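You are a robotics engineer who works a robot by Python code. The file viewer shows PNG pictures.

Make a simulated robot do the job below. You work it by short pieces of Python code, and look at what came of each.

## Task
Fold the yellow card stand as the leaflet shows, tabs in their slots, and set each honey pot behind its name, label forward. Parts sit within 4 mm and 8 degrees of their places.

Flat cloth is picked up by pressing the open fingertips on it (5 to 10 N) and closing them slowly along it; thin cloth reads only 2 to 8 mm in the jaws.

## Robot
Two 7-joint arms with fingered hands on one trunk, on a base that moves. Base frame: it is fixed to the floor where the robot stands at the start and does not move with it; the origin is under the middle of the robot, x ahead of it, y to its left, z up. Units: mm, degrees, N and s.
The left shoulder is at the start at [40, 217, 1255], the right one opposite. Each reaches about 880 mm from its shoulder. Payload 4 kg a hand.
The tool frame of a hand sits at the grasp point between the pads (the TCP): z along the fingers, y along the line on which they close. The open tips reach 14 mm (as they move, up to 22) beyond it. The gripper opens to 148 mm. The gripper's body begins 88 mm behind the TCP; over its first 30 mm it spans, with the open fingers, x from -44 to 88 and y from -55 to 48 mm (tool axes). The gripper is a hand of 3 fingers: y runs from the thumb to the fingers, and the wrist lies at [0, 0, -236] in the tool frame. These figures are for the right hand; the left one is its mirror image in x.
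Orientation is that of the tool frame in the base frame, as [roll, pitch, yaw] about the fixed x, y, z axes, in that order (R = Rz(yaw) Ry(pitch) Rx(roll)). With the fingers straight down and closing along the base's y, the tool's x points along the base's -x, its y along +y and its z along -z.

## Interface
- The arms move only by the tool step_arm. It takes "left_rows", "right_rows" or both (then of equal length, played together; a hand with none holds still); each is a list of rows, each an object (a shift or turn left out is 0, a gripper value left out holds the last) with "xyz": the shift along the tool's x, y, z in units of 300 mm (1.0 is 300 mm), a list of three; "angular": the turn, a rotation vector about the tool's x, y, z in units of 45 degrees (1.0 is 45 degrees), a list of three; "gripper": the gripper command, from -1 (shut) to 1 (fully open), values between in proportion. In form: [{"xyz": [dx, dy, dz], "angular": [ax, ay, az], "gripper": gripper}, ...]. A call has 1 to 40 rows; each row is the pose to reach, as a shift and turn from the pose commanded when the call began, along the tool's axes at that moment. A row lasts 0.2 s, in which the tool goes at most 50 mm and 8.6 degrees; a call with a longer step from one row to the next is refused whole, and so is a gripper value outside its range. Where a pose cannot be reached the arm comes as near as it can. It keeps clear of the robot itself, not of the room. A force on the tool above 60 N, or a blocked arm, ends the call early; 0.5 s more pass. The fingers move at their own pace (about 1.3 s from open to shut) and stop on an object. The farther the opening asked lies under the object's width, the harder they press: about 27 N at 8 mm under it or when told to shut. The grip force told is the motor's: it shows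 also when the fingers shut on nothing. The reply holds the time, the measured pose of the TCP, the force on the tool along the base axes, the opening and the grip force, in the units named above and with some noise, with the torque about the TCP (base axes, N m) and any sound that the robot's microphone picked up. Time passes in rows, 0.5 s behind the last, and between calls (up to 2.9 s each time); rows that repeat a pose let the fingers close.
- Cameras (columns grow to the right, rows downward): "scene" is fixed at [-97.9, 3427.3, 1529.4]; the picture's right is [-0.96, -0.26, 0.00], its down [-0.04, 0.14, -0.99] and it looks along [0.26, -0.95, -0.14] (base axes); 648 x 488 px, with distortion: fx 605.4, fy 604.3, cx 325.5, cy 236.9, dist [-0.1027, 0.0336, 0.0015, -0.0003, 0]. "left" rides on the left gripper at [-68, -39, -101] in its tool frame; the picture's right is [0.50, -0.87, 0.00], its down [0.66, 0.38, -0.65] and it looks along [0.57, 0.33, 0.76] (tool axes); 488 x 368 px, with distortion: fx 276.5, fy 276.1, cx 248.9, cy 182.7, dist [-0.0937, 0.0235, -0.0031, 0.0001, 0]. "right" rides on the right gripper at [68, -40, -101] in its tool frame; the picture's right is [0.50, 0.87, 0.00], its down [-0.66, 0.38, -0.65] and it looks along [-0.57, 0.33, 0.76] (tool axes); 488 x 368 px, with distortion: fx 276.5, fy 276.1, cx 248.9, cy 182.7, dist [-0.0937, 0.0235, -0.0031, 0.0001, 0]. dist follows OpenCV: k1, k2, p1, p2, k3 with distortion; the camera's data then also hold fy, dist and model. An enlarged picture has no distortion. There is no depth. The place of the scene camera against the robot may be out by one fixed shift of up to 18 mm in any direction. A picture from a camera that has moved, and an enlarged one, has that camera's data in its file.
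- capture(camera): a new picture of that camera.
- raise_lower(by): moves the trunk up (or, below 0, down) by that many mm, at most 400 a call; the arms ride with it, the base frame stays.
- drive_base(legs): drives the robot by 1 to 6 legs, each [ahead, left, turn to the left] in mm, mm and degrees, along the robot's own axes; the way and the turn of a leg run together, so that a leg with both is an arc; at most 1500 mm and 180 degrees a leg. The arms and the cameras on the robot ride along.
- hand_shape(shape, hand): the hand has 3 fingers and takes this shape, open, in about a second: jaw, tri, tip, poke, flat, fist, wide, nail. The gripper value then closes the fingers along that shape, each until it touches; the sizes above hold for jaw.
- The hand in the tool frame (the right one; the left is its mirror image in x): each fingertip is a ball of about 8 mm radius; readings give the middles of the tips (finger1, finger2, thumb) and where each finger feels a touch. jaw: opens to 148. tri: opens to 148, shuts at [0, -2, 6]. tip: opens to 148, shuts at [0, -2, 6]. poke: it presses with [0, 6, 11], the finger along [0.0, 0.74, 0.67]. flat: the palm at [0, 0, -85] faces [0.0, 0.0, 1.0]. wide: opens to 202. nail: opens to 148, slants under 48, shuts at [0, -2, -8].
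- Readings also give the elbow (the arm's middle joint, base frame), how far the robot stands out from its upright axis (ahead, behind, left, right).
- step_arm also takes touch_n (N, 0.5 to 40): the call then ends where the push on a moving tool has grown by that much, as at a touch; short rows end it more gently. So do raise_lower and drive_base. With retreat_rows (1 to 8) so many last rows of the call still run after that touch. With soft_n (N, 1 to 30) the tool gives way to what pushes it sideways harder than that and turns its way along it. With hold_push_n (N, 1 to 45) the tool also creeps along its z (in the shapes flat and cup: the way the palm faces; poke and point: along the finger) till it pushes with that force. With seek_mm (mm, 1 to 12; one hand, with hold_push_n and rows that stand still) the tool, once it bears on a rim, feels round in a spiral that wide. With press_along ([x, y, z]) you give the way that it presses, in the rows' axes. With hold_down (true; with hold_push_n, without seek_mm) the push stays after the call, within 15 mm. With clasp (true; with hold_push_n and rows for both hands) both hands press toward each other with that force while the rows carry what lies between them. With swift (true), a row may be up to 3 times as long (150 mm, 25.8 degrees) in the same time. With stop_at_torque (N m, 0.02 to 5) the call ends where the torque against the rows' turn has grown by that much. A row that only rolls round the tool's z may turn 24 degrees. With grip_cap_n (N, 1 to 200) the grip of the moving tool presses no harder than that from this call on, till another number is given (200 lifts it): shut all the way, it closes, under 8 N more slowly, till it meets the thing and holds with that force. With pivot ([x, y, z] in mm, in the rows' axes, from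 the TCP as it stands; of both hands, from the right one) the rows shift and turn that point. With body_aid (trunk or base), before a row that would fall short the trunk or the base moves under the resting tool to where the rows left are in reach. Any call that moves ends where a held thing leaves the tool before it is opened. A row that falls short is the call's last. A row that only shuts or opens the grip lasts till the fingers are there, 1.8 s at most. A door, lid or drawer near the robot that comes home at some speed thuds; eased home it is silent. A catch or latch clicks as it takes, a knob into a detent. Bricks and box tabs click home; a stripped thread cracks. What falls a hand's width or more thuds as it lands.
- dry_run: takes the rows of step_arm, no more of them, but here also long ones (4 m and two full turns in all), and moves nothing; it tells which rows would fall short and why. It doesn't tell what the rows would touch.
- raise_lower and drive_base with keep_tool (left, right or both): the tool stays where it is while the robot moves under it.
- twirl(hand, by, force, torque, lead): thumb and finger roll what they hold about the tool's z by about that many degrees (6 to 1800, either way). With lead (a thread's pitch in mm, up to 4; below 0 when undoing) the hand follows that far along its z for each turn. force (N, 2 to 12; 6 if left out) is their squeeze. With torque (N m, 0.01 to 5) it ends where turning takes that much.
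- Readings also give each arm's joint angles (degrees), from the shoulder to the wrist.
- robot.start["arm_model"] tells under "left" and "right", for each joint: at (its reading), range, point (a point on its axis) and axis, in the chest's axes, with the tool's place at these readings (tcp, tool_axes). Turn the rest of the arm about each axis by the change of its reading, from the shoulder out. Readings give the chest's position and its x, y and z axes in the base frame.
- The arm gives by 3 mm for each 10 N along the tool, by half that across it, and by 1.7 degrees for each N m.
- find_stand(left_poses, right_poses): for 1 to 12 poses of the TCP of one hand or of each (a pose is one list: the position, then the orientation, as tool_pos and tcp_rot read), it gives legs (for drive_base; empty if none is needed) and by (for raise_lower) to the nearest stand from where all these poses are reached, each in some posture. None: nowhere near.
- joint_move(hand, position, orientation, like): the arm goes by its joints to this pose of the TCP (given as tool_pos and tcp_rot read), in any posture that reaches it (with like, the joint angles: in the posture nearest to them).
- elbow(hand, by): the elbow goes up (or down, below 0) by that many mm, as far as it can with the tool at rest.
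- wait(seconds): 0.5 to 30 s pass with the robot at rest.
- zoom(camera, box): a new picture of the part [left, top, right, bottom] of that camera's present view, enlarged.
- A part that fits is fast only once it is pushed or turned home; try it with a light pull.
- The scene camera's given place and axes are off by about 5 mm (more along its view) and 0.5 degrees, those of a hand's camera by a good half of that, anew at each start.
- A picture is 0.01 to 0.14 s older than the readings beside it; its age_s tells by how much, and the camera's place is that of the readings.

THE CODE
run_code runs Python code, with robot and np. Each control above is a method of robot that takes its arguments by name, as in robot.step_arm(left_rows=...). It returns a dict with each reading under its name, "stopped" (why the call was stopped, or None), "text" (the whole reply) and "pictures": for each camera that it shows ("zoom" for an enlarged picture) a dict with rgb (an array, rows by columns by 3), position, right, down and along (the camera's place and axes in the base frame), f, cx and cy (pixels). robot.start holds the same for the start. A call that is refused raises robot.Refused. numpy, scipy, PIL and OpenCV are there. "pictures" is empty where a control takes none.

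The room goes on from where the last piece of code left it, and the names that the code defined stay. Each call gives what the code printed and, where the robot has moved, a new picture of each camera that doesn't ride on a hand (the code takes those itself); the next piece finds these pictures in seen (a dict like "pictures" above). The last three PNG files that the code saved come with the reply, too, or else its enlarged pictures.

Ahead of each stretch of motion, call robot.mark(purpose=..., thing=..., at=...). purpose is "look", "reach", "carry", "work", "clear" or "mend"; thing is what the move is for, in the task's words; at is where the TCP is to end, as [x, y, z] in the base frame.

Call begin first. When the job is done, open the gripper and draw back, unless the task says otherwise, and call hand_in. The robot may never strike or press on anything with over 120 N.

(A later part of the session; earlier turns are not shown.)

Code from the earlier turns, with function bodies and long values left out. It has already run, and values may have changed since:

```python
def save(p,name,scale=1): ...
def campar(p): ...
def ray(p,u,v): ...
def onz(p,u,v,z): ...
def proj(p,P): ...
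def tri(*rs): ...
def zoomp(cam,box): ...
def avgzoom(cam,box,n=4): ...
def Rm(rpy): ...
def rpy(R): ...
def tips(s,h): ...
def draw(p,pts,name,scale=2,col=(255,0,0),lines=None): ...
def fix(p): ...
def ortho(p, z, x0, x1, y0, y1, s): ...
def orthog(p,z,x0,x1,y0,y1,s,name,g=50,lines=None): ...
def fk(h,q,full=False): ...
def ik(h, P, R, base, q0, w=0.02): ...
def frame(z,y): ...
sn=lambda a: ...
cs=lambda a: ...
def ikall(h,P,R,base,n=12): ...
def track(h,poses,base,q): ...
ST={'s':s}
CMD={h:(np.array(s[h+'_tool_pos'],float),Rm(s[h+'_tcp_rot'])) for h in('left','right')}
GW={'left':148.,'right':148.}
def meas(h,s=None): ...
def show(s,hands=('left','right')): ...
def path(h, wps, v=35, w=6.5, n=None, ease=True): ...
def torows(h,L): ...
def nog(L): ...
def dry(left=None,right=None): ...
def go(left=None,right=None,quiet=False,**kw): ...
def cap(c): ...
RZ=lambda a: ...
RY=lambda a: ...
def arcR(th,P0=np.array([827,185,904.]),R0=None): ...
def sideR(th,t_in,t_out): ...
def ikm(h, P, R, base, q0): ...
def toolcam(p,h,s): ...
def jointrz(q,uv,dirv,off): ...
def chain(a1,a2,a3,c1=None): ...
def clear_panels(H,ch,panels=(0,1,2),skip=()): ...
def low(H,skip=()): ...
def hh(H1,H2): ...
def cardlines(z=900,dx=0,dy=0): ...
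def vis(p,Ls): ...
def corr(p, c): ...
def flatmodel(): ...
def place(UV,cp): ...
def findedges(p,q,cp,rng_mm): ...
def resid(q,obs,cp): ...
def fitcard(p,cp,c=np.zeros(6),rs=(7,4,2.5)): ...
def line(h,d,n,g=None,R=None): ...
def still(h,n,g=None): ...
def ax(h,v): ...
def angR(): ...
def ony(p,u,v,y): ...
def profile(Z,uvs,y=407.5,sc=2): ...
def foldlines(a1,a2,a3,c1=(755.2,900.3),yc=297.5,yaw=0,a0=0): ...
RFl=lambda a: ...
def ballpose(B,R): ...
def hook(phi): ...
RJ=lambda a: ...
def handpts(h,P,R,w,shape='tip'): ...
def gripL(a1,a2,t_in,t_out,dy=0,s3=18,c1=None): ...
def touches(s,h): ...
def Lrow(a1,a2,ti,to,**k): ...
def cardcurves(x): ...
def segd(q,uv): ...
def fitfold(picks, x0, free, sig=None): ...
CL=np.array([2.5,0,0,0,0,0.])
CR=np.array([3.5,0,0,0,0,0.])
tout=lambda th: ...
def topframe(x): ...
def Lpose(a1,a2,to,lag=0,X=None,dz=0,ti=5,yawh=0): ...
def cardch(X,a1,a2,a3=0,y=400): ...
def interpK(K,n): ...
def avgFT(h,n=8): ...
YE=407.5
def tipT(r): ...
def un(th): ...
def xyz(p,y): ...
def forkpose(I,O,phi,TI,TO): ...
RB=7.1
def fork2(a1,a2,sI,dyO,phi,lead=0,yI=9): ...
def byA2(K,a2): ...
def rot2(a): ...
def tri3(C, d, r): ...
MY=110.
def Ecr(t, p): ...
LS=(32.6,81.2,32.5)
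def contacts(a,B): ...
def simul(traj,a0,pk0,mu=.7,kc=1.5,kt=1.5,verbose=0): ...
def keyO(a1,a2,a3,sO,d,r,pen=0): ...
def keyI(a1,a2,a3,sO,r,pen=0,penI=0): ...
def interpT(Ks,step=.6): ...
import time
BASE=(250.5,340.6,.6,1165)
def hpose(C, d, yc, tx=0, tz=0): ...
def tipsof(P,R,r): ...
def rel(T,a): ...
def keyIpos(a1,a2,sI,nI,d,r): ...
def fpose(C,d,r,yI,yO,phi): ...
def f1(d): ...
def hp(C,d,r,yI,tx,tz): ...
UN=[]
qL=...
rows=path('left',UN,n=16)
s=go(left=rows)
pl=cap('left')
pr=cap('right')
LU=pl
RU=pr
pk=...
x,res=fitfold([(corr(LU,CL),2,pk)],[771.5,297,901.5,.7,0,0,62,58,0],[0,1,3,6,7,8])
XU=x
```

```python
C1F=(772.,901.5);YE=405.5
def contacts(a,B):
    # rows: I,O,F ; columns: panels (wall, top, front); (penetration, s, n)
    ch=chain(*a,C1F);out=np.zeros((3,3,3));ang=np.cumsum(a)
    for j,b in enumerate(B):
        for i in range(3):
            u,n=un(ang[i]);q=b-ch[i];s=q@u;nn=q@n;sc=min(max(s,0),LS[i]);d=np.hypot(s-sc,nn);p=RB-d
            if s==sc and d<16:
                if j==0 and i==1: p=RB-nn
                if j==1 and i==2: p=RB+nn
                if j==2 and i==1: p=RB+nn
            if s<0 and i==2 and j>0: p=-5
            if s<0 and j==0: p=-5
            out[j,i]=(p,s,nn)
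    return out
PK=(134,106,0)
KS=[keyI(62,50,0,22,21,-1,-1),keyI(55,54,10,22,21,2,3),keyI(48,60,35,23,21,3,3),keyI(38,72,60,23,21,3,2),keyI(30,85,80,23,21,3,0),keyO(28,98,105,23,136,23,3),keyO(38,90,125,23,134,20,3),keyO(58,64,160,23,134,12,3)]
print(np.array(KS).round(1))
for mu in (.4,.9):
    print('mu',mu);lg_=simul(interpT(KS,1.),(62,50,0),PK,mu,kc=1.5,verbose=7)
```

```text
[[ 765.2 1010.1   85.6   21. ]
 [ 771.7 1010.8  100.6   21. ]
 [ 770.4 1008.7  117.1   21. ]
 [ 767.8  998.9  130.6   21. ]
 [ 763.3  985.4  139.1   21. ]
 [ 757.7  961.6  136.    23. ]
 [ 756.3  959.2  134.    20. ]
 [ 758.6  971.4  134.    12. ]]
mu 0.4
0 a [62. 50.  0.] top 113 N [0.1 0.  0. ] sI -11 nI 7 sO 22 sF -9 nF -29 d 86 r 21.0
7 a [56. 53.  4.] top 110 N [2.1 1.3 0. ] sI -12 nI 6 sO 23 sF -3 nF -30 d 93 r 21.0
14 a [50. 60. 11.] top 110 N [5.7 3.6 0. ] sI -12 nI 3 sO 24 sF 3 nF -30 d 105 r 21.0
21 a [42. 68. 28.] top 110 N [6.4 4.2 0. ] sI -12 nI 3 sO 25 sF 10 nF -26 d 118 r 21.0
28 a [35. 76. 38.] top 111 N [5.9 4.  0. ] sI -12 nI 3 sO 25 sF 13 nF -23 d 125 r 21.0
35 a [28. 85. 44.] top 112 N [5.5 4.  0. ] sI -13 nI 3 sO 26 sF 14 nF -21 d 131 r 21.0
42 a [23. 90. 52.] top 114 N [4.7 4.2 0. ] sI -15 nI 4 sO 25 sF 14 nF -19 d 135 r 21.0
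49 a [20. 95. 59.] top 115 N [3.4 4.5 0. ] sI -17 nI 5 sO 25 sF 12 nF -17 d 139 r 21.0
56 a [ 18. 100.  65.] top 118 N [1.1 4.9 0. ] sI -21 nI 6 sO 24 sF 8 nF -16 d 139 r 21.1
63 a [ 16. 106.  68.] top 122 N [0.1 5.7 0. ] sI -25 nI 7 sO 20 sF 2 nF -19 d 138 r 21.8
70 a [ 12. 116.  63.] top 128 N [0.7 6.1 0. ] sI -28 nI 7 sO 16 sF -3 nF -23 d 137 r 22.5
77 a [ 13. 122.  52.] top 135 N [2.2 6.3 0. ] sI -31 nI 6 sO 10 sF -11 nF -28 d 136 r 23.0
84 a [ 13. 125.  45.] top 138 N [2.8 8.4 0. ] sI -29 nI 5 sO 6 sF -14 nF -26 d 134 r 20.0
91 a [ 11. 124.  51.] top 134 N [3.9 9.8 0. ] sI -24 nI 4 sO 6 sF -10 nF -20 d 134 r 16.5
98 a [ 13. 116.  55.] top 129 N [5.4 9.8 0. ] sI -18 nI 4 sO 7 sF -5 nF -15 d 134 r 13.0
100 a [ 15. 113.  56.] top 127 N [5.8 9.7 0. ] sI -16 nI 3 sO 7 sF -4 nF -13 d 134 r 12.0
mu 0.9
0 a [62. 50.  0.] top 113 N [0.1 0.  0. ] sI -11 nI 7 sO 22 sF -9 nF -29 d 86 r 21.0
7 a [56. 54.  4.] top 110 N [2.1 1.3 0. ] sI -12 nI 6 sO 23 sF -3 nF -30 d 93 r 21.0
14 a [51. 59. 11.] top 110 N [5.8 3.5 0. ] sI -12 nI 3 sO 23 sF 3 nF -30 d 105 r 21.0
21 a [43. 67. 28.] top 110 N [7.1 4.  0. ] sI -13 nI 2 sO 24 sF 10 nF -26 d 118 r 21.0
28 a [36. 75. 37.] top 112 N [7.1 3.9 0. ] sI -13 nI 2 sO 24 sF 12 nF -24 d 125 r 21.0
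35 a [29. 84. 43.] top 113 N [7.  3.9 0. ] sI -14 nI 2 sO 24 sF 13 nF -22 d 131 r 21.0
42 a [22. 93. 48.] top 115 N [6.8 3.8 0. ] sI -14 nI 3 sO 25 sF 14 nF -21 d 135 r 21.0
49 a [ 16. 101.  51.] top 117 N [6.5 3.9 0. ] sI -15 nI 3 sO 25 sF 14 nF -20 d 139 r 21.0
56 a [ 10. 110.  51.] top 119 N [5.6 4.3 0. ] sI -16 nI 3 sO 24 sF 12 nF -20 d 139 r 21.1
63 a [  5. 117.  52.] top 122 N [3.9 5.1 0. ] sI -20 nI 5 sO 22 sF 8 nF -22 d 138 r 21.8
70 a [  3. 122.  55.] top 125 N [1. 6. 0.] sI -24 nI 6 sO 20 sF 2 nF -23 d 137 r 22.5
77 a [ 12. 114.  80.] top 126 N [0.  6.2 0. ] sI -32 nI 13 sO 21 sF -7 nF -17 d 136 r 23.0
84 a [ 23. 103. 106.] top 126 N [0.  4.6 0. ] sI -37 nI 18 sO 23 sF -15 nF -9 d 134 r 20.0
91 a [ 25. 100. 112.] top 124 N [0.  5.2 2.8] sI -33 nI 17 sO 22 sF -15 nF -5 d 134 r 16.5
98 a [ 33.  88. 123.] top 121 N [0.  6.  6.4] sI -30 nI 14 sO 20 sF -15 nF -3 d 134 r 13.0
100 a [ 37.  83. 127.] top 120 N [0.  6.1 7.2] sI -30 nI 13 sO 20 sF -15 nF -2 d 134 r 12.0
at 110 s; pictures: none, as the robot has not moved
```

```python
import math
D2R=math.pi/180
def Mcr(t,p):
    s=p/2 if p>26 else max(p-13,0);e=max(p-s,13);return max(-MY,min(MY,MY*(t-s)/e))+.05*(t-s)
def state(a,B,d,anch,mu,kc,kt,c1):
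    x,z=c1;pts=[(x,z)];an=[];t=0
    for i in range(3):
        t+=a[i];an.append(t);x+=LS[i]*math.cos(t*D2R);z+=LS[i]*math.sin(t*D2R);pts.append((x,z))
    M=[0,0,0];info=[]
    for j in range(3):
        bx,bz=B[j]
        for i in ((1,2) if j<2 else (1,)):
            c,s_=math.cos(an[i]*D2R),math.sin(an[i]*D2R);qx,qz=bx-pts[i][0],bz-pts[i][1];s=qx*c+qz*s_;n=-qx*s_+qz*c
            sg=1 if j==0 else -1
            if 0<=s<=LS[i] and sg*n>-9: p=RB-sg*n;fn=(sg*s_,-sg*c);sc=s
            elif s>LS[i] and (i==2 or j==2):
                dd=math.hypot(s-LS[i],n);p=RB-dd;sc=LS[i];ex,ez=pts[i+1][0]-bx,pts[i+1][1]-bz;fn=(ex/dd,ez/dd)
            else: p=-5;fn=(0,0);sc=0
            if j==1 and i==1 and (s>LS[1] or n>0): p=-5
            sl=s+sg*RB*(d-an[i])*D2R;key=(j,i)
            if p>0:
                N=kc[j]*p;T=max(-mu*N,min(mu*N,kt*(sl-anch.get(key,sl))));tx,tz=(-sg*fn[1],sg*fn[0])
                fx,fz=N*fn[0]+T*tx,N*fn[1]+T*tz;px,pz=pts[i][0]+sc*c,pts[i][1]+sc*s_
                for k in range(i+1): M[k]+=(px-pts[k][0])*fz-(pz-pts[k][1])*fx
            else: N=T=0
            info.append((key,N,T,sl,s,n))
    return M,info
def fsim(traj,a0,pk0,mu=.7,kc=(1.2,2.5,1.5),kt=1.2,off=(0,0),verbose=0,my=1.):
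    a=[float(v) for v in a0];pk=list(pk0);anch={};log=[];c1=(C1F[0]+off[0],C1F[1]+off[1])
    for it,(C,d,r) in enumerate(traj):
        B=[(C[0]+r*math.cos((d+k)*D2R),C[1]+r*math.sin((d+k)*D2R)) for k in(150,30,-90)];ap=a[:]
        def res(x):
            M,info=state(x,B,d,anch,mu,kc,kt,c1)
            return np.array([M[i]-my*Mcr(x[i],pk[i])-.6*(x[i]-ap[i])-(100*min(x[0]-1,0) if i==0 else 0) for i in range(3)]),info
        r0,info=res(a)
        for k in range(25):
            if abs(r0).max()<.3: break
            J=np.array([(res([a[m]+(.02 if m==i else 0) for m in range(3)])[0]-r0)/.02 for i in range(3)]).T
            st=-np.linalg.solve(J-np.eye(3)*.3,r0);st*=min(1,2/abs(st).max())
            for h in(1,.5,.2,.07):
                x=[a[i]+h*st[i] for i in range(3)];r1,i1=res(x)
                if r1@r1<r0@r0: break
            a,r0,info=x,r1,i1
        pk=[max(p,v) for p,v in zip(pk,a)]
        for key,N,T,sl,s,n in info: anch[key]=sl-T/kt
        I={k:(N,T,s,n) for k,N,T,sl,s,n in info};log.append((a[:],I))
        if verbose and (it%verbose==0 or it==len(traj)-1):
            print('%3d a %3.0f %3.0f %3.0f top %3.0f | I N%.1f T%+.1f s%3.0f n%2.0f | O N%.1f T%+.1f s%2.0f | F N%.1f T%+.1f s%3.0f n%3.0f | d %3.0f r %.1f'%(it,*a,a[0]+a[1],*I[0,1][:2],I[0,1][2]-81.2,I[0,1][3],*I[1,2][:3],*I[2,1][:2],I[2,1][2]-81.2,I[2,1][3],d,r))
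    return log,pk
from scipy.optimize import fsolve
def nominal(a3,top,sO,r,pkk=PK,sF=None):
    M3=min(MY,MY*a3/13);NO=M3/sO
    def geo(x):
        a1,Nn=x;a2=top-a1
        if sF is None: k=keyI(a1,a2,a3,sO,r,NO/2.5,max(Nn,0)/1.2)
        else:
            u,n=un(a3);O=u*sO-n*(RB-NO/2.5);F=np.array([sF,-(RB-max(Nn,0)/1.5)]);v=O-F
            k=keyO(a1,a2,a3,sO,top+np.degrees(np.arctan2(v[1],v[0]))-60,np.hypot(*v)/3**.5,NO/2.5)
        return k
    def f(x):
        a1,Nn=x;a2=top-a1;k=geo(x);ch=chain(a1,a2,a3,C1F);T=tri3(k[:2],k[2],k[3]);u,n=un(top);u3,n3=un(top+a3)
        cr=lambda p,F:p[0]*F[1]-p[1]*F[0]
        P2,F2=(T[0],-Nn*n) if sF is None else (T[2],Nn*n)
        return [cr(T[1]-ch[i],NO*n3)+cr(P2-ch[i],F2)-Mcr((a1,a2)[i],max(pkk[i],(a1,a2)[i])) for i in(0,1)]
    x=fsolve(f,[30,2]);return geo(x),x
for a3 in(13,30,45,60,75,90,100): k,x=nominal(a3,108,23,21);print(a3,k.round(1),x.round(1))
for a3,sF in((110,-2),(120,-6),(135,-12),(150,-17),(160,-20)): k,x=nominal(a3,108,23,21,sF=sF);print(a3,k.round(1),x.round(1),f1(rel(np.array([xyz(p,0) for p in tri3(k[:2],k[2],k[3])[[2,0,1]]]),(x[0],108-x[0],a3)))['I'])
```

```text
13 [ 778.  1009.2  105.9   21. ] [44.   6.8]
30 [ 777.  1005.3  115.8   21. ] [36.  6.]
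45 [ 776.  1000.3  123.4   21. ] [29.3  5. ]
60 [775.  994.5 129.5  21. ] [23.9  3.8]
75 [774.3 988.2 133.6  21. ] [20.5  2.3]
90 [774.5 981.9 134.9  21. ] [19.4  0.6]
100 [775.1 978.2 134.9  21. ] [20.1 -0.6]
110 [772.8 977.7 139.9  17.2] [21.8  1.2] (53.0, 7.7, 405.5)
120 [773.4 975.9 140.   16.3] [24.8  2. ] (50.2, 7.5, 405.5)
135 [773.8 975.  139.4  14.4] [31.7  3.1] (47.3, 6.9, 405.5)
150 [773.2 976.4 138.9  11.8] [41.  4.] (46.3, 5.5, 405.5)
160 [772.3 978.  137.5   9.8] [47.9  4.4] (46.6, 4.4, 405.5)
at 110 s; pictures: none, as the robot has not moved
```

```python
def mk(top=108,sO=23,r=21):
    K=[keyI(60,top-60,0,sO-1,r,-1,-1)]+[nominal(a3,top,sO,r)[0] for a3 in(13,30,45,60,75,90,100)]
    K+=[nominal(a3,top,sO,r,sF=sF)[0] for a3,sF in((112,-5),(125,-12),(140,-19),(160,-26))]
    return np.array(K)
KS=mk();print(KS.round(1))
t0=time.time()
for mu in(.3,1.0):
    print('mu',mu);lg_,pk_=fsim(interpT(KS,.7),(60,48,0),PK,mu,verbose=6);print(np.round(pk_))
print(time.time()-t0)
def robust(KS,mus=(.3,.6,1.,1.4),offs=((0,0),(3,0),(-3,0),(0,3),(0,-3)),**kw):
    for mu in mus:
        o=[]
        for of in offs:
            l_,p_=fsim(interpT(KS,.8),(60,48,0),PK,mu,off=of,**kw);o.append('%3.0f/%3.0f/%2.0f'%(p_[2],p_[1],min(v[0][0] for v in l_)))
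        print(mu,o)
robust(KS)
```

```text
[[ 771.8 1010.9   81.6   21. ]
 [ 778.  1009.2  105.9   21. ]
 [ 777.  1005.3  115.8   21. ]
 [ 776.  1000.3  123.4   21. ]
 [ 775.   994.5  129.5   21. ]
 [ 774.3  988.2  133.6   21. ]
 [ 774.5  981.9  134.9   21. ]
 [ 775.1  978.2  134.9   21. ]
 [ 772.6  976.1  135.7   17. ]
 [ 773.   973.2  131.6   15.8]
 [ 772.7  972.7  126.6   13.8]
 [ 770.6  975.4  117.7   10.2]]
mu 0.3
  0 a  60  49   0 top 109 | I N0.1 T+0.0 s-11 n 7 | O N0.0 T+0.0 s22 | F N0.0 T+0.0 s -9 n-29 | d  82 r 21.0
  6 a  56  51   3 top 107 | I N1.5 T-0.1 s-12 n 6 | O N1.0 T-0.1 s22 | F N0.0 T+0.0 s -5 n-30 | d  89 r 21.0
 12 a  51  56   7 top 107 | I N3.8 T+0.2 s-13 n 4 | O N2.6 T-0.3 s22 | F N0.0 T+0.0 s -1 n-31 | d  96 r 21.0
 18 a  47  60  11 top 108 | I N5.9 T+0.6 s-13 n 2 | O N4.1 T-0.5 s22 | F N0.0 T+0.0 s  2 n-31 | d 102 r 21.0
 24 a  44  64  17 top 108 | I N6.9 T+1.0 s-14 n 1 | O N5.0 T-0.6 s22 | F N0.0 T+0.0 s  5 n-30 | d 108 r 21.0
 30 a  40  68  27 top 108 | I N6.5 T+0.8 s-14 n 2 | O N5.1 T-0.3 s22 | F N0.0 T+0.0 s  7 n-28 | d 114 r 21.0
 36 a  36  72  36 top 108 | I N6.2 T+0.6 s-15 n 2 | O N5.1 T+0.0 s22 | F N0.0 T+0.0 s  8 n-26 | d 119 r 21.0
 42 a  32  77  43 top 108 | I N6.0 T+0.2 s-16 n 2 | O N5.2 T+0.4 s22 | F N0.0 T+0.0 s  9 n-24 | d 123 r 21.0
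 48 a  28  81  49 top 109 | I N5.9 T-0.3 s-17 n 2 | O N5.2 T+0.8 s22 | F N0.0 T+0.0 s 10 n-23 | d 126 r 21.0
 54 a  24  85  54 top 109 | I N5.8 T-0.8 s-17 n 2 | O N5.2 T+1.2 s22 | F N0.0 T+0.0 s 10 n-21 | d 129 r 21.0
 60 a  20  90  58 top 110 | I N5.7 T-1.3 s-18 n 2 | O N5.2 T+1.6 s22 | F N0.0 T+0.0 s 10 n-20 | d 132 r 21.0
 66 a  16  94  63 top 110 | I N5.2 T-1.6 s-19 n 3 | O N5.1 T+1.5 s22 | F N0.0 T+0.0 s 10 n-19 | d 134 r 21.0
 72 a  13  97  69 top 111 | I N4.7 T-1.4 s-21 n 3 | O N5.3 T+1.5 s21 | F N0.0 T+0.0 s  8 n-18 | d 135 r 21.0
 78 a  11 100  76 top 111 | I N4.1 T-1.2 s-24 n 4 | O N5.6 T+1.5 s20 | F N0.0 T+0.0 s  6 n-18 | d 135 r 21.0
 84 a  10 101  82 top 111 | I N3.5 T-1.0 s-25 n 4 | O N5.8 T+1.5 s19 | F N0.0 T+0.0 s  4 n-17 | d 135 r 20.5
 90 a  12  99  91 top 112 | I N1.8 T+0.2 s-24 n 6 | O N6.2 T+1.2 s18 | F N0.0 T+0.0 s  1 n-13 | d 136 r 18.0
 96 a  10 102  95 top 111 | I N0.6 T+0.2 s-23 n 7 | O N6.5 T+0.9 s17 | F N0.0 T+0.0 s -1 n-11 | d 134 r 16.4
102 a   6 104  94 top 111 | I N0.0 T+0.0 s-21 n 9 | O N6.7 T+0.5 s16 | F N0.0 T+0.0 s -2 n -8 | d 129 r 14.8
108 a   5 106  92 top 110 | I N0.0 T+0.0 s-18 n10 | O N7.1 T-1.1 s15 | F N1.5 T+0.2 s -3 n -6 | d 124 r 12.7
114 a   5 107  83 top 112 | I N0.0 T+0.0 s-13 n 9 | O N7.2 T-2.2 s11 | F N1.7 T+0.5 s -2 n -6 | d 119 r 10.6
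115 a   5 108  81 top 113 | I N0.0 T+0.0 s-12 n 8 | O N7.1 T-2.1 s11 | F N1.4 T+0.4 s -1 n -6 | d 118 r 10.2
[134. 108.  95.]
mu 1.0
  0 a  60  49   0 top 109 | I N0.1 T+0.0 s-11 n 7 | O N0.0 T+0.0 s22 | F N0.0 T+0.0 s -9 n-29 | d  82 r 21.0
  6 a  56  52   2 top 108 | I N1.5 T-0.2 s-12 n 6 | O N1.0 T-0.1 s22 | F N0.0 T+0.0 s -5 n-30 | d  89 r 21.0
 12 a  51  56   7 top 107 | I N3.8 T+0.1 s-13 n 4 | O N2.6 T-0.3 s22 | F N0.0 T+0.0 s -1 n-31 | d  96 r 21.0
 18 a  47  61  11 top 108 | I N5.8 T+0.5 s-13 n 2 | O N4.1 T-0.5 s23 | F N0.0 T+0.0 s  2 n-31 | d 102 r 21.0
 24 a  43  64  18 top 108 | I N6.8 T+0.9 s-13 n 1 | O N5.0 T-0.6 s22 | F N0.0 T+0.0 s  5 n-30 | d 108 r 21.0
 30 a  39  69  27 top 108 | I N6.4 T+0.8 s-14 n 2 | O N5.0 T-0.3 s22 | F N0.0 T+0.0 s  7 n-28 | d 114 r 21.0
 36 a  35  73  36 top 108 | I N6.1 T+0.5 s-15 n 2 | O N5.1 T+0.0 s22 | F N0.0 T+0.0 s  9 n-26 | d 119 r 21.0
 42 a  32  77  42 top 108 | I N6.0 T+0.1 s-16 n 2 | O N5.1 T+0.4 s22 | F N0.0 T+0.0 s 10 n-24 | d 123 r 21.0
 48 a  28  81  48 top 109 | I N5.8 T-0.4 s-16 n 2 | O N5.1 T+0.8 s22 | F N0.0 T+0.0 s 10 n-22 | d 126 r 21.0
 54 a  24  86  53 top 109 | I N5.8 T-0.9 s-17 n 2 | O N5.1 T+1.2 s22 | F N0.0 T+0.0 s 11 n-21 | d 129 r 21.0
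 60 a  20  90  58 top 110 | I N5.7 T-1.4 s-18 n 2 | O N5.1 T+1.5 s22 | F N0.0 T+0.0 s 11 n-20 | d 132 r 21.0
 66 a  15  95  61 top 110 | I N5.6 T-2.0 s-19 n 2 | O N5.1 T+1.8 s22 | F N0.0 T+0.0 s 10 n-19 | d 134 r 21.0
 72 a  10 101  64 top 111 | I N5.4 T-2.7 s-19 n 3 | O N5.2 T+1.9 s22 | F N0.0 T+0.0 s 10 n-19 | d 135 r 21.0
 78 a   4 107  66 top 111 | I N5.2 T-3.5 s-20 n 3 | O N5.2 T+2.0 s21 | F N0.0 T+0.0 s  9 n-19 | d 135 r 21.0
 84 a   1 110  69 top 111 | I N4.7 T-4.0 s-20 n 3 | O N5.4 T+1.7 s21 | F N0.0 T+0.0 s  8 n-18 | d 135 r 20.5
 90 a   2 109  75 top 111 | I N3.0 T-2.0 s-19 n 5 | O N5.8 T+0.8 s19 | F N0.0 T+0.0 s  7 n-13 | d 136 r 18.0
 96 a   1 110  80 top 111 | I N1.5 T-1.5 s-19 n 6 | O N6.2 T+0.1 s18 | F N0.0 T+0.0 s  4 n-11 | d 134 r 16.4
102 a   3 108  88 top 111 | I N0.0 T+0.0 s-19 n 8 | O N7.0 T-0.4 s16 | F N0.0 T+0.0 s -0 n -9 | d 129 r 14.8
108 a   2 108  86 top 110 | I N0.0 T+0.0 s-16 n 9 | O N7.2 T-1.4 s15 | F N0.9 T+0.2 s -1 n -6 | d 124 r 12.7
114 a   3 108  81 top 111 | I N0.0 T+0.0 s-12 n 9 | O N7.4 T-4.0 s13 | F N2.9 T+1.0 s -1 n -5 | d 119 r 10.6
115 a   4 108  80 top 112 | I N0.0 T+0.0 s-11 n 9 | O N7.4 T-4.4 s12 | F N3.2 T+1.3 s -1 n -5 | d 118 r 10.2
[134. 110.  88.]
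0.20353412628173828
0.3 [' 95/108/ 5', ' 89/110/ 5', '104/106/ 6', '100/110/ 3', ' 95/106/ 8']
0.6 [' 89/108/ 2', ' 85/109/ 3', ' 92/107/ 1', ' 89/113/ 0', ' 95/106/ 8']
1.0 [' 87/110/ 1', ' 82/112/ 2', ' 92/108/ 1', ' 89/113/ 0', ' 94/108/ 1']
1.4 [' 88/110/ 1', ' 82/112/ 1', ' 92/108/ 1', ' 89/113/ 0', ' 94/108/ 1']
at 110 s; pictures: none, as the robot has not moved
```

```python
def keyC(a1,a2,a3,r,out=0,pT=1.,pW=2.,pO=2.):
    # inner ball seated in the corner (or 'out' mm down the top), thumb on the outside of the front wall
    u,n=un(a3);nI=RB-pT
    sI=-(RB-pW-nI*cs(a3))/max(sn(a3),1e-3) if a3>40 else -RB*np.tan(np.radians(a3/2))-1
    I=np.array([sI-out,nI]);dn=-(RB-pO)-I@n;L=r*3**.5;O=I+n*dn+u*np.sqrt(L*L-dn*dn)
    v=O-I;d=a1+a2+np.degrees(np.arctan2(v[1],v[0]))
    ch=chain(a1,a2,0,C1F);Iw=ch[2]+rot2(a1+a2)@I
    return np.r_[Iw-r*np.array([cs(d+150),sn(d+150)]),d,r]
def fs2(traj,mu,**kw):
    lg,pk=fsim(traj,(62,50,0),PK,mu,**kw)
    return pk[2],pk[1],min(v[0][0] for v in lg),max(v[1][1,2][2] for v in lg),max(max(q[0] for q in v[1].values()) for v in lg)
def robust(KS,mus=(.35,.7,1.2),offs=((0,0),(3,0),(-3,0),(0,3),(0,-3))):
    for kc in((1.2,2.5,1.5),(3,5,3)):
      for mu in mus:
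        print(kc[0],mu,['%3.0f/%3.0f/%2.0f/s%2.0f/N%2.0f'%fs2(interpT(KS,.8),mu,off=of,kc=kc) for of in offs])
KS=np.array([keyC(62,50,0,14,3,-1,0,-1),keyC(52,54,13,14,3,2,0,1.5),keyC(46,52,45,14,1,2,1,1.5),keyC(40,52,75,13.5,0,1,2,1.5),keyC(34,52,100,13,0,1,2,1.5),keyC(26,54,120,12.5,2,1,2,1.5)])
print(KS.round(1))
lg_,pk_=fsim(interpT(KS,.7),(62,50,0),PK,.7,kc=(2,4,2),verbose=7)
robust(KS)
import os; print(os.cpu_count())
```

```text
[[ 761.6 1007.8   70.1   14. ]
 [ 773.1 1011.4   90.3   14. ]
 [ 780.8 1014.   112.2   14. ]
 [ 783.6 1012.5  139.8   13.5]
 [ 790.2 1005.2  157.6   13. ]
 [ 798.6  994.4  165.    12.5]]
  0 a  62  50   0 top 113 | I N0.1 T+0.0 s -4 n 7 | O N0.0 T+0.0 s14 | F N0.0 T+0.0 s -9 n-17 | d  70 r 14.0
  7 a  61  50   0 top 110 | I N0.1 T-0.1 s -5 n 7 | O N0.0 T+0.0 s15 | F N0.0 T+0.0 s -7 n-17 | d  75 r 14.0
 14 a  59  50   3 top 109 | I N2.3 T+0.2 s -6 n 6 | O N1.7 T+0.1 s15 | F N0.0 T+0.0 s -5 n-18 | d  80 r 14.0
 21 a  57  50   6 top 107 | I N4.6 T+0.6 s -6 n 5 | O N3.5 T+0.2 s16 | F N0.0 T+0.0 s -3 n-19 | d  85 r 14.0
 28 a  55  51  10 top 106 | I N7.0 T+1.4 s -6 n 4 | O N5.4 T+0.4 s16 | F N0.0 T+0.0 s -0 n-20 | d  91 r 14.0
 35 a  54  50  17 top 104 | I N8.8 T+2.4 s -6 n 3 | O N6.7 T+0.7 s17 | F N0.0 T+0.0 s  3 n-20 | d  97 r 14.0
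 42 a  53  48  30 top 101 | I N8.7 T+3.5 s -7 n 3 | O N6.6 T+1.5 s17 | F N0.0 T+0.0 s  6 n-18 | d 103 r 14.0
 49 a  53  46  43 top  98 | I N8.8 T+4.5 s -7 n 3 | O N6.4 T+2.6 s17 | F N0.0 T+0.0 s  9 n-15 | d 111 r 14.0
 56 a  52  44  59 top  96 | I N9.1 T+5.6 s -8 n 3 | O N6.2 T+3.9 s18 | F N0.0 T+0.0 s 12 n-11 | d 121 r 13.9
 63 a  48  46  72 top  94 | I N7.4 T+5.2 s -7 n 3 | O N5.4 T+3.8 s21 | F N0.0 T+0.0 s 15 n -5 | d 132 r 13.7
 70 a  46  46  82 top  92 | I N6.8 T+4.8 s -6 n 4 | O N5.1 T+3.6 s22 | F N0.0 T+0.0 s 17 n -1 | d 141 r 13.5
 77 a  44  46  90 top  90 | I N6.6 T+4.6 s -6 n 4 | O N5.1 T+3.5 s23 | F N0.0 T+0.0 s 17 n  3 | d 148 r 13.3
 84 a  41  48  97 top  88 | I N6.2 T+4.4 s -7 n 4 | O N5.0 T+3.5 s24 | F N0.0 T+0.0 s 16 n  6 | d 153 r 13.2
 91 a  37  50 103 top  87 | I N5.9 T+4.1 s -7 n 4 | O N5.0 T+3.5 s25 | F N0.0 T+0.0 s 15 n  8 | d 157 r 13.0
 98 a  34  52 108 top  85 | I N5.5 T+3.8 s -8 n 4 | O N4.9 T+3.5 s25 | F N0.0 T+0.0 s 14 n 10 | d 160 r 12.9
105 a  30  54 112 top  84 | I N5.0 T+3.5 s -9 n 5 | O N4.9 T+3.4 s26 | F N0.0 T+0.0 s 12 n 12 | d 163 r 12.7
112 a  25  57 116 top  82 | I N4.4 T+3.0 s -9 n 5 | O N4.8 T+3.3 s27 | F N0.0 T+0.0 s 11 n 13 | d 165 r 12.6
115 a  23  59 118 top  82 | I N4.2 T+2.8 s-10 n 5 | O N4.7 T+3.3 s27 | F N0.0 T+0.0 s 10 n 14 | d 165 r 12.5
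1.2 0.35 ['111/106/19/s26/N 8', '110/106/19/s26/N 8', '113/106/19/s26/N 9', '113/106/15/s27/N10', '109/106/23/s26/N 7']
1.2 0.7 ['114/106/21/s26/N 8', '113/106/21/s26/N 8', '116/106/21/s26/N 9', '116/106/17/s26/N10', '113/106/25/s25/N 7']
1.2 1.2 ['121/106/26/s26/N 8', '121/106/28/s26/N 8', '121/106/25/s26/N 9', '124/106/24/s27/N10', '118/106/29/s25/N 7']
3 0.35 ['117/106/22/s28/N 9', '115/106/22/s27/N 9', '118/106/23/s28/N 9', '118/106/18/s28/N11', '116/106/27/s27/N 8']
3 0.7 ['119/106/24/s28/N10', '118/106/24/s27/N 9', '121/106/25/s28/N10', '120/106/19/s28/N11', '119/106/29/s27/N 8']
3 1.2 ['123/106/28/s28/N11', '122/106/27/s28/N10', '125/106/29/s29/N11', '125/106/24/s29/N13', '123/106/33/s28/N11']
2
at 110 s; pictures: none, as the robot has not moved
```

```python
KS=np.array([keyC(62,50,0,14.5,4,-1,0,-1),keyC(52,52,13,14.5,3,2,0,1.5),keyC(45,50,45,14,1,2,1,1.5),keyC(38,48,75,13.5,0,1,2,1.5),keyC(31,47,100,13,0,1,2,1.5),keyC(22,51,120,12.5,2,1,2,1.5)])
print(KS.round(1));robust(KS,offs=((0,0),(3,0),(0,3),(0,-3)))
for tx,tz in((0,7),(-8,14),(-12,8),(-5,20)):
    qL=np.array(ST['s']['left_joint angles']);print(tx,tz)
    for k in KS[[0,2,4,5]]:
        P,R=hp(k[:2],k[2],k[3],8,tx,tz);qL,e,el=ikm('left',P,R,BASE,qL);H=handpts('left',P,R,2*k[3]-16)
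        print('  ',P.round(0),(YE-tipsof(P,R,k[3])[:,1]).round(0),qL.round(0),round(e,1),el.round(0),low(H)[:1],hh(H,handpts('right',*meas('right'),4)))
```

```text
[[ 762.1 1007.6   71.8   14.5]
 [ 776.  1012.6   89.4   14.5]
 [ 785.9 1014.2  109.2   14. ]
 [ 793.8 1012.5  133.8   13.5]
 [ 803.1 1004.2  149.6   13. ]
 [ 809.1  992.1  158.    12.5]]
1.2 0.35 ['111/106/14/s26/N 8', '110/106/14/s26/N 8', '113/106/10/s27/N10', '109/106/18/s25/N 7']
1.2 0.7 ['114/106/17/s26/N 8', '113/106/16/s26/N 8', '116/106/13/s26/N10', '113/106/21/s25/N 7']
1.2 1.2 ['121/106/22/s26/N 9', '121/106/23/s26/N 8', '124/106/20/s27/N10', '118/106/25/s25/N 7']
3 0.35 ['117/106/18/s28/N 9', '115/106/17/s27/N 9', '118/106/13/s28/N11', '116/106/22/s27/N 8']
3 0.7 ['119/106/20/s28/N10', '118/106/19/s27/N 9', '120/106/15/s28/N11', '119/106/25/s27/N 9']
3 1.2 ['123/106/24/s28/N11', '122/106/23/s28/N10', '125/106/20/s29/N12', '123/106/29/s28/N12']
0 7
   [ 762.  402. 1008.] [ 9.  8. 11.] [ 44.  36. -37.  91. -76.  74. -97.] 0.0 [520. 756. 964.] [('fA0', 72.4)] (40.6, 'fA1', 'fB0')
   [ 786.  402. 1015.] [10.  8. 11.] [  47.   33.  -36.   85.  -79.   79. -137.] 0.0 [538. 741. 970.] [('fA0', 64.6)] (73.3, 'fA1', 'fB0')
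   [ 803.  402. 1005.] [11.  8.  9.] [  44.   29.  -29.   88.  -90.   81. -169.] 28.3 [535. 721. 951.] [('fA0', 60.3)] (73.4, 'th1', 'fB0')
   [809. 402. 993.] [11.  8.  9.] [  44.   31.  -32.   93.  -90.   73. -169.] 54.0 [529. 733. 953.] [('fA0', 52.2)] (72.9, 'th1', 'fB0')
-8 14
   [ 761.  402. 1009.] [ 6.  8. 13.] [ 44.  39. -36. 102. -88.  66. -80.] 0.0 [510. 772. 969.] [('fA0', 78.1)] (39.3, 'fA1', 'fB0')
   [ 785.  400. 1015.] [10.  8. 15.] [  47.   36.  -37.   96.  -88.   69. -120.] 0.0 [527. 760. 976.] [('fA0', 70.9)] (71.5, 'th1', 'palm')
   [ 803.  400. 1005.] [13.  8. 13.] [  48.   34.  -37.   91.  -88.   71. -164.] 0.0 [535. 749. 975.] [('fA0', 66.9)] (67.9, 'th1', 'fB0')
   [809. 400. 993.] [14.  8. 13.] [  47.   34.  -37.   92.  -90.   69. -169.] 14.0 [532. 748. 970.] [('fA0', 58.7)] (65.8, 'th0', 'fB0')
-12 8
   [ 761.  404. 1008.] [ 4.  8. 10.] [ 38.  39. -33. 104. -84.  59. -80.] 0.0 [489. 773. 949.] [('fA0', 72.8)] (36.7, 'fA1', 'fB0')
   [ 785.  402. 1015.] [ 7.  8. 13.] [  41.   36.  -33.   99.  -85.   62. -119.] 0.0 [507. 760. 953.] [('fA0', 65.3)] (69.6, 'fA1', 'fB0')
   [ 802.  400. 1005.] [11.  8. 14.] [  42.   33.  -33.   94.  -85.   64. -164.] 0.0 [516. 747. 950.] [('fA0', 61.3)] (63.2, 'th0', 'fB0')
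   [808. 400. 993.] [12.  8. 13.] [  40.   32.  -31.   94.  -90.   65. -169.] 11.9 [513. 739. 941.] [('fA0', 53.2)] (60.4, 'th0', 'fB0')
-5 20
   [ 762.  401. 1009.] [ 8.  8. 15.] [ 49.  39. -40. 100. -91.  72. -79.] 0.0 [528. 771. 991.] [('fA0', 83.7)] (41.4, 'fA1', 'fB0')
   [ 786.  399. 1015.] [13.  8. 16.] [  53.   36.  -41.   94.  -90.   74. -120.] 0.0 [544. 759. 999.] [('fA0', 76.8)] (72.1, 'th1', 'palm')
   [ 803.  399. 1005.] [16.  8. 13.] [  53.   35.  -42.   89.  -90.   76. -164.] 0.0 [552. 750. 999.] [('fA0', 72.6)] (71.0, 'th1', 'fB0')
   [809. 399. 993.] [16.  8. 12.] [  53.   35.  -44.   91.  -90.   72. -169.] 14.0 [ 549.  754. 1000.] [('fA0', 64.3)] (69.4, 'th1', 'fB0')
at 110 s; pictures: none, as the robot has not moved
```

```python
r3=13.3
KS=np.array([keyC(66,53,0,r3,3,-1.5,0,-1),keyC(53,53,13,r3,2,2,0,1.5),keyC(45,51,45,r3,1,2,1,1.5),keyC(38,49,75,r3,0,1,2,1.5),keyC(31,48,100,r3,0,1,2,1.5),keyC(22,52,120,r3,2.5,1,2,1.5)])
print(KS.round(1))
def fs2(traj,mu,**kw):
    lg,pk=fsim(traj,(66,53,0),PK,mu,**kw)
    return pk[2],pk[1],min(v[0][0] for v in lg),max(v[1][1,2][2] for v in lg),max(max(q[0] for q in v[1].values()) for v in lg)
robust(KS,offs=((0,0),(3,0),(0,3),(0,-3)))
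TL=[(1,9),(-2,11),(-5,13),(-8,16),(-11,18),(-12,19)]
W3=[];qL=np.array(ST['s']['left_joint angles'])
for k,(tx,tz) in zip(KS,TL):
    P,R=hp(k[:2],k[2],k[3],8,tx,tz);qL,e,el=ikm('left',P,R,BASE,qL);H=handpts('left',P,R,2*k[3]-16);W3.append((P,R,2*r3-16))
    print('  ',P.round(0),(YE-tipsof(P,R,k[3])[:,1]).round(0),qL.round(0),round(e,1),el.round(0),low(H)[:1],hh(H,handpts('right',*meas('right'),4)))
ra=path('left',W3[:1],n=6)
for a in ra: print(f1(rel(tipsof(a[0],a[1],a[2]/2+8),(67,53,0))))
t=dry(left=ra+W3[1:])
```

```text
[[ 750.1 1003.6   72.5   13.3]
 [ 772.2 1012.    89.3   13.3]
 [ 784.6 1013.3  108.4   13.3]
 [ 792.4 1012.2  134.3   13.3]
 [ 801.3 1004.4  151.3   13.3]
 [ 806.9  992.2  160.    13.3]]
1.2 0.35 ['111/106/14/s28/N 9', '110/106/14/s28/N 8', '113/106/10/s29/N10', '109/106/18/s27/N 7']
1.2 0.7 ['114/106/17/s28/N 9', '113/106/16/s28/N 8', '116/106/13/s28/N11', '113/106/21/s27/N 8']
1.2 1.2 ['121/106/23/s28/N 9', '122/106/24/s28/N 8', '124/106/20/s29/N11', '118/106/25/s27/N 8']
3 0.35 ['117/106/18/s29/N 9', '115/106/17/s29/N 9', '117/106/13/s30/N11', '116/106/22/s29/N 8']
3 0.7 ['119/106/20/s29/N10', '117/106/19/s29/N 9', '120/106/15/s30/N12', '119/106/25/s29/N 9']
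3 1.2 ['122/106/23/s30/N11', '122/106/23/s30/N10', '125/106/20/s31/N13', '122/106/28/s30/N12']
   [ 750.  402. 1004.] [ 9.  8. 12.] [ 44.  37. -38.  94. -78.  75. -96.] 0.0 [517. 762. 966.] [('fA0', 70.3)] (32.4, 'fA1', 'fB0')
   [ 772.  401. 1013.] [ 9.  8. 12.] [  47.   36.  -38.   92.  -81.   74. -109.] 0.0 [528. 758. 975.] [('fA0', 72.0)] (54.4, 'fA1', 'fB0')
   [ 784.  401. 1014.] [11.  8. 14.] [  48.   36.  -38.   93.  -84.   72. -124.] 0.0 [532. 757. 979.] [('fA0', 69.7)] (71.2, 'fA1', 'fB0')
   [ 792.  399. 1013.] [13.  8. 15.] [  49.   36.  -39.   95.  -89.   69. -145.] 0.0 [534. 759. 984.] [('fA0', 72.0)] (66.2, 'th0', 'palm')
   [ 801.  398. 1005.] [15.  8. 15.] [  49.   36.  -40.   95.  -92.   67. -158.] 0.0 [534. 759. 985.] [('fA0', 71.4)] (64.2, 'th1', 'fB0')
   [806. 398. 993.] [16.  8. 15.] [  49.   36.  -41.   95.  -93.   66. -167.] 0.0 [534. 757. 983.] [('fA0', 64.2)] (59.9, 'th0', 'fB0')
{'I': (55.7, 11.6, 6.3), 'O': (83.4, -11.0, 11.0), 'F': (49.7, -23.8, 9.5)}
{'I': (59.9, 10.8, 6.6), 'O': (85.1, -10.9, 11.2), 'F': (53.5, -22.0, 9.3)}
{'I': (64.9, 9.7, 7.0), 'O': (87.1, -10.8, 11.4), 'F': (58.0, -20.0, 9.2)}
{'I': (69.7, 8.7, 7.4), 'O': (89.1, -10.5, 11.5), 'F': (62.6, -18.0, 9.2)}
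{'I': (73.7, 7.7, 7.7), 'O': (90.8, -10.2, 11.5), 'F': (66.6, -16.3, 9.2)}
{'I': (76.9, 6.9, 8.0), 'O': (92.2, -9.9, 11.6), 'F': (69.9, -15.0, 9.2)}
every row is in reach
left fingertips at the last pose, as now bent (base frame): [[815.0, 387.0, 1012.0], [821.0, 400.0, 977.0], [786.0, 389.0, 988.0]]
at 110 s; pictures: scene
```

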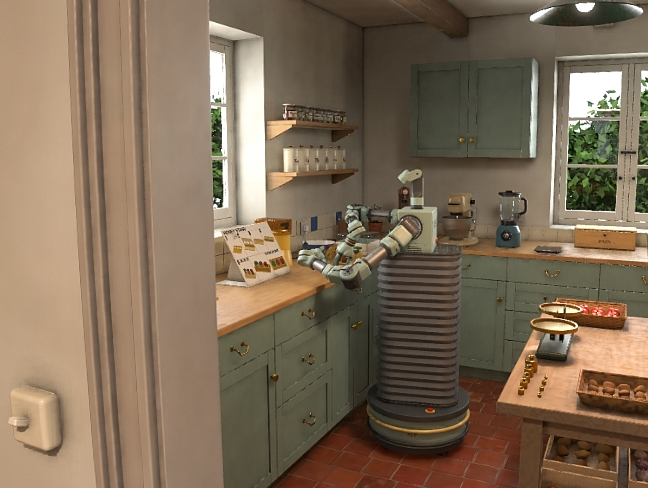

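```python
u,n=un(120);P,R,w=W3[0];P=P+xyz(n*1.8,0)
ra=path('left',[(P,R,w)],n=5);ra=[(a[0],a[1],float(np.interp(i,[0,3],[23,w]))) for i,a in enumerate(ra)]
robot.mark(purpose='reach',thing='card stand: front wall crease',at=[float(a) for a in P])
s=go(left=ra)
print(tips(s,'left').round(1),touches(s,'left'));print(f1(rel(tips(s,'left'),(67,53,0))))
pl=cap('left');pr=cap('right')
draw(corr(pl,CL),None,'l.png',2,lines=vis(pl,list(cardcurves(XU).values())));save(pr,'r.png',2)
```

```text
t 111.1 stopped: None
  left pos [747.9, 400.7, 1003.4] rot [-99.1, 12.4, 176.9] F [1.3, -0.6, -1.9] M [0.03, 0.01, 0.02] w 11.6 gf 7.6
    tips [[-3.0, 0.3, 0.8], [9.7, 5.6, 3.5], [-0.7, -5.7, 1.7]] q [44.3, 36.9, -37.9, 94.9, -77.7, 73.7, -95.7]
  > left_touch: [-, [4.8, 3.8, 2.2], -]
  > right_still pressing with: 12
  > right_touch: [[11.7, 6.6, 12.2], -, -]
  > left joints allow a turn about the tool's z of: [70.0, -340.0]
[[ 750.9  399.8 1003.6]
 [ 739.6  398.6  995.4]
 [ 747.3  398.1 1008.8]] [None, array([744. , 399.3, 998.4]), None]
{'I': (77.9, 7.2, 6.9), 'O': (85.6, -6.2, 7.4), 'F': (79.4, -6.7, 5.7)}
at 111 s; pictures: scene, l.png, r.png
```

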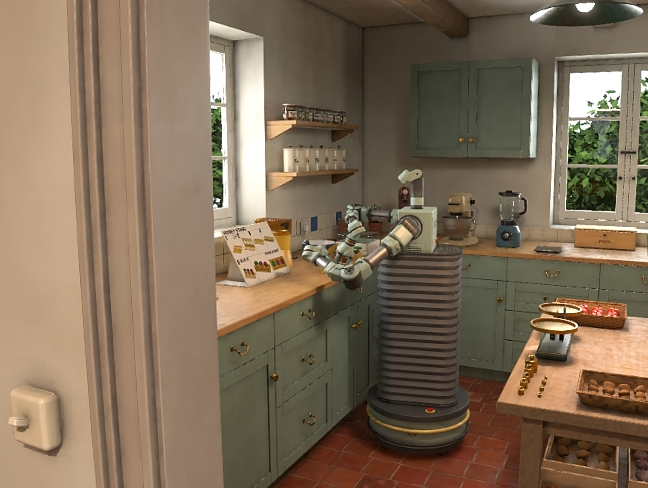

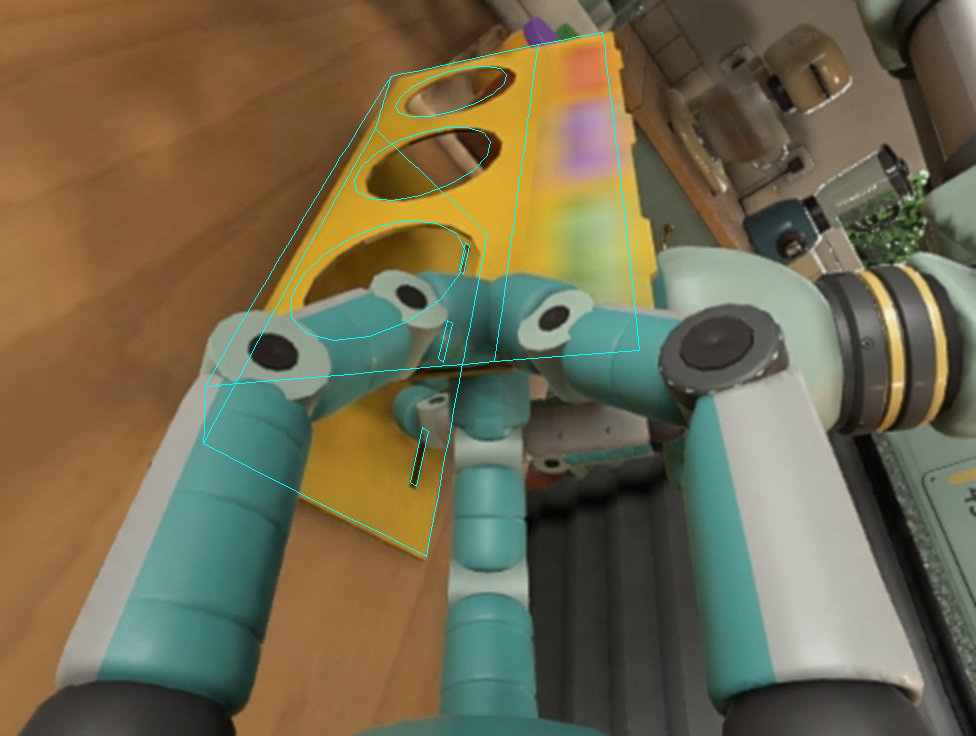

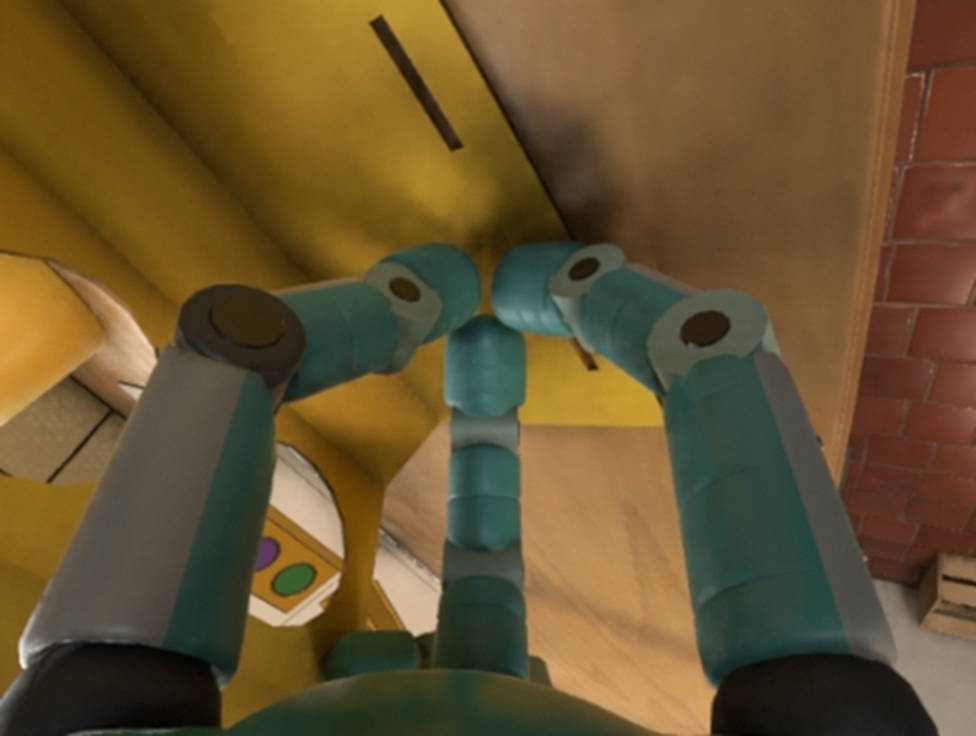

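```python
robot.mark(purpose='reach',thing='card stand: front wall crease',at=[float(a) for a in CMD['left'][0]])
s=go(left=still('left',2,13.8))
print(tips(s,'left').round(1),touches(s,'left'));print(f1(rel(tips(s,'left'),(67,53,0))))
pl=cap('left')
draw(corr(pl,CL),None,'l.png',2,lines=vis(pl,list(cardcurves(XU).values())))
```

```text
t 112.4 stopped: None
  left pos [747.4, 400.7, 1004.4] rot [-99.1, 12.5, 176.8] F [-0.1, 0.5, 0.0] M [0.01, -0.01, 0.0] w 12.8 gf 0.0
    tips [[-12.4, 6.1, 6.2], [12.0, 7.1, 6.7], [0.1, -14.8, 6.1]] q [44.3, 36.9, -37.8, 94.8, -77.7, 73.8, -95.8]
  > left_mean force: [0.21, 0.17, -0.63]
  > right_mean force: [1.15, -1.07, 12.85]
  > right_still pressing with: 12
  > right_touch: [[9.7, 6.3, 14.2], -, -]
  > left joints allow a turn about the tool's z of: [70.0, -340.0]
[[ 760.7  394.8 1000.2]
 [ 737.1  395.8  993.9]
 [ 743.9  392.5 1017.7]] None
{'I': (77.9, 10.0, 9.7), 'O': (95.1, -7.7, 13.0), 'F': (71.5, -13.6, 10.7)}
at 112 s; pictures: scene, l.png
```

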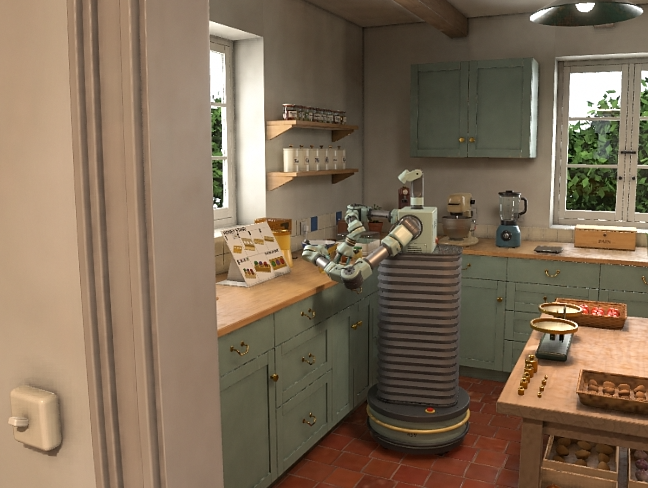

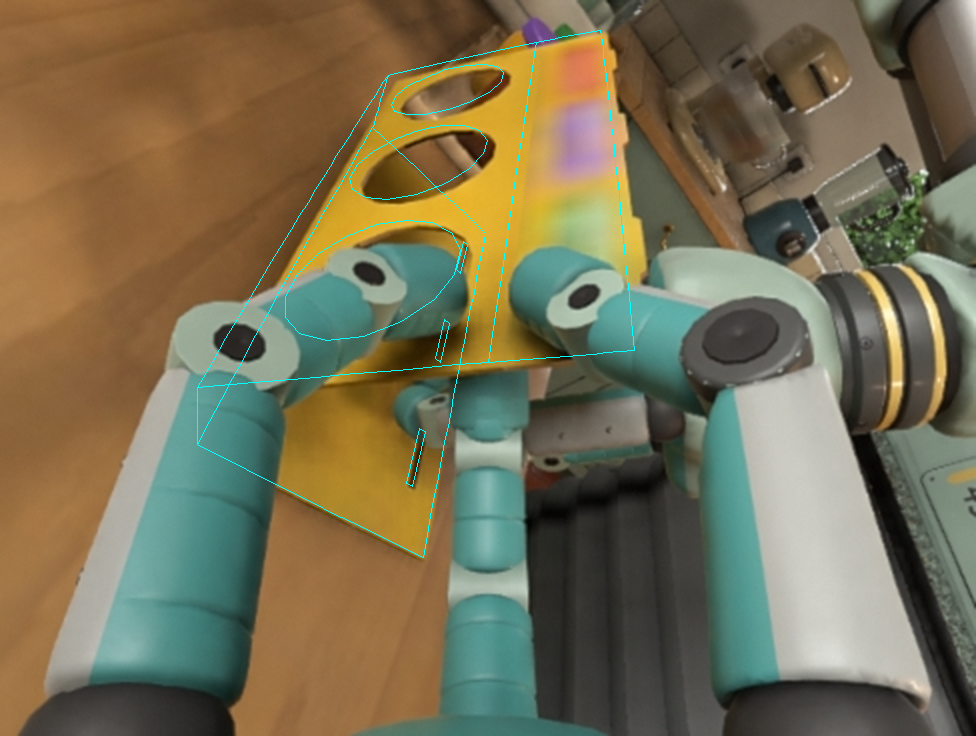

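```python
ZF=avgzoom('left',[130,0,370,290],3)
print(ZF['rgb'].shape)
Zc=corr(ZF,CL)
draw(Zc,None,'z.png',2,lines=vis(Zc,list(cardcurves(XU).values())))
save(ZF,'z2.png',2)
```

```text
(372, 488, 3)
at 112 s; pictures: z.png, z2.png
```

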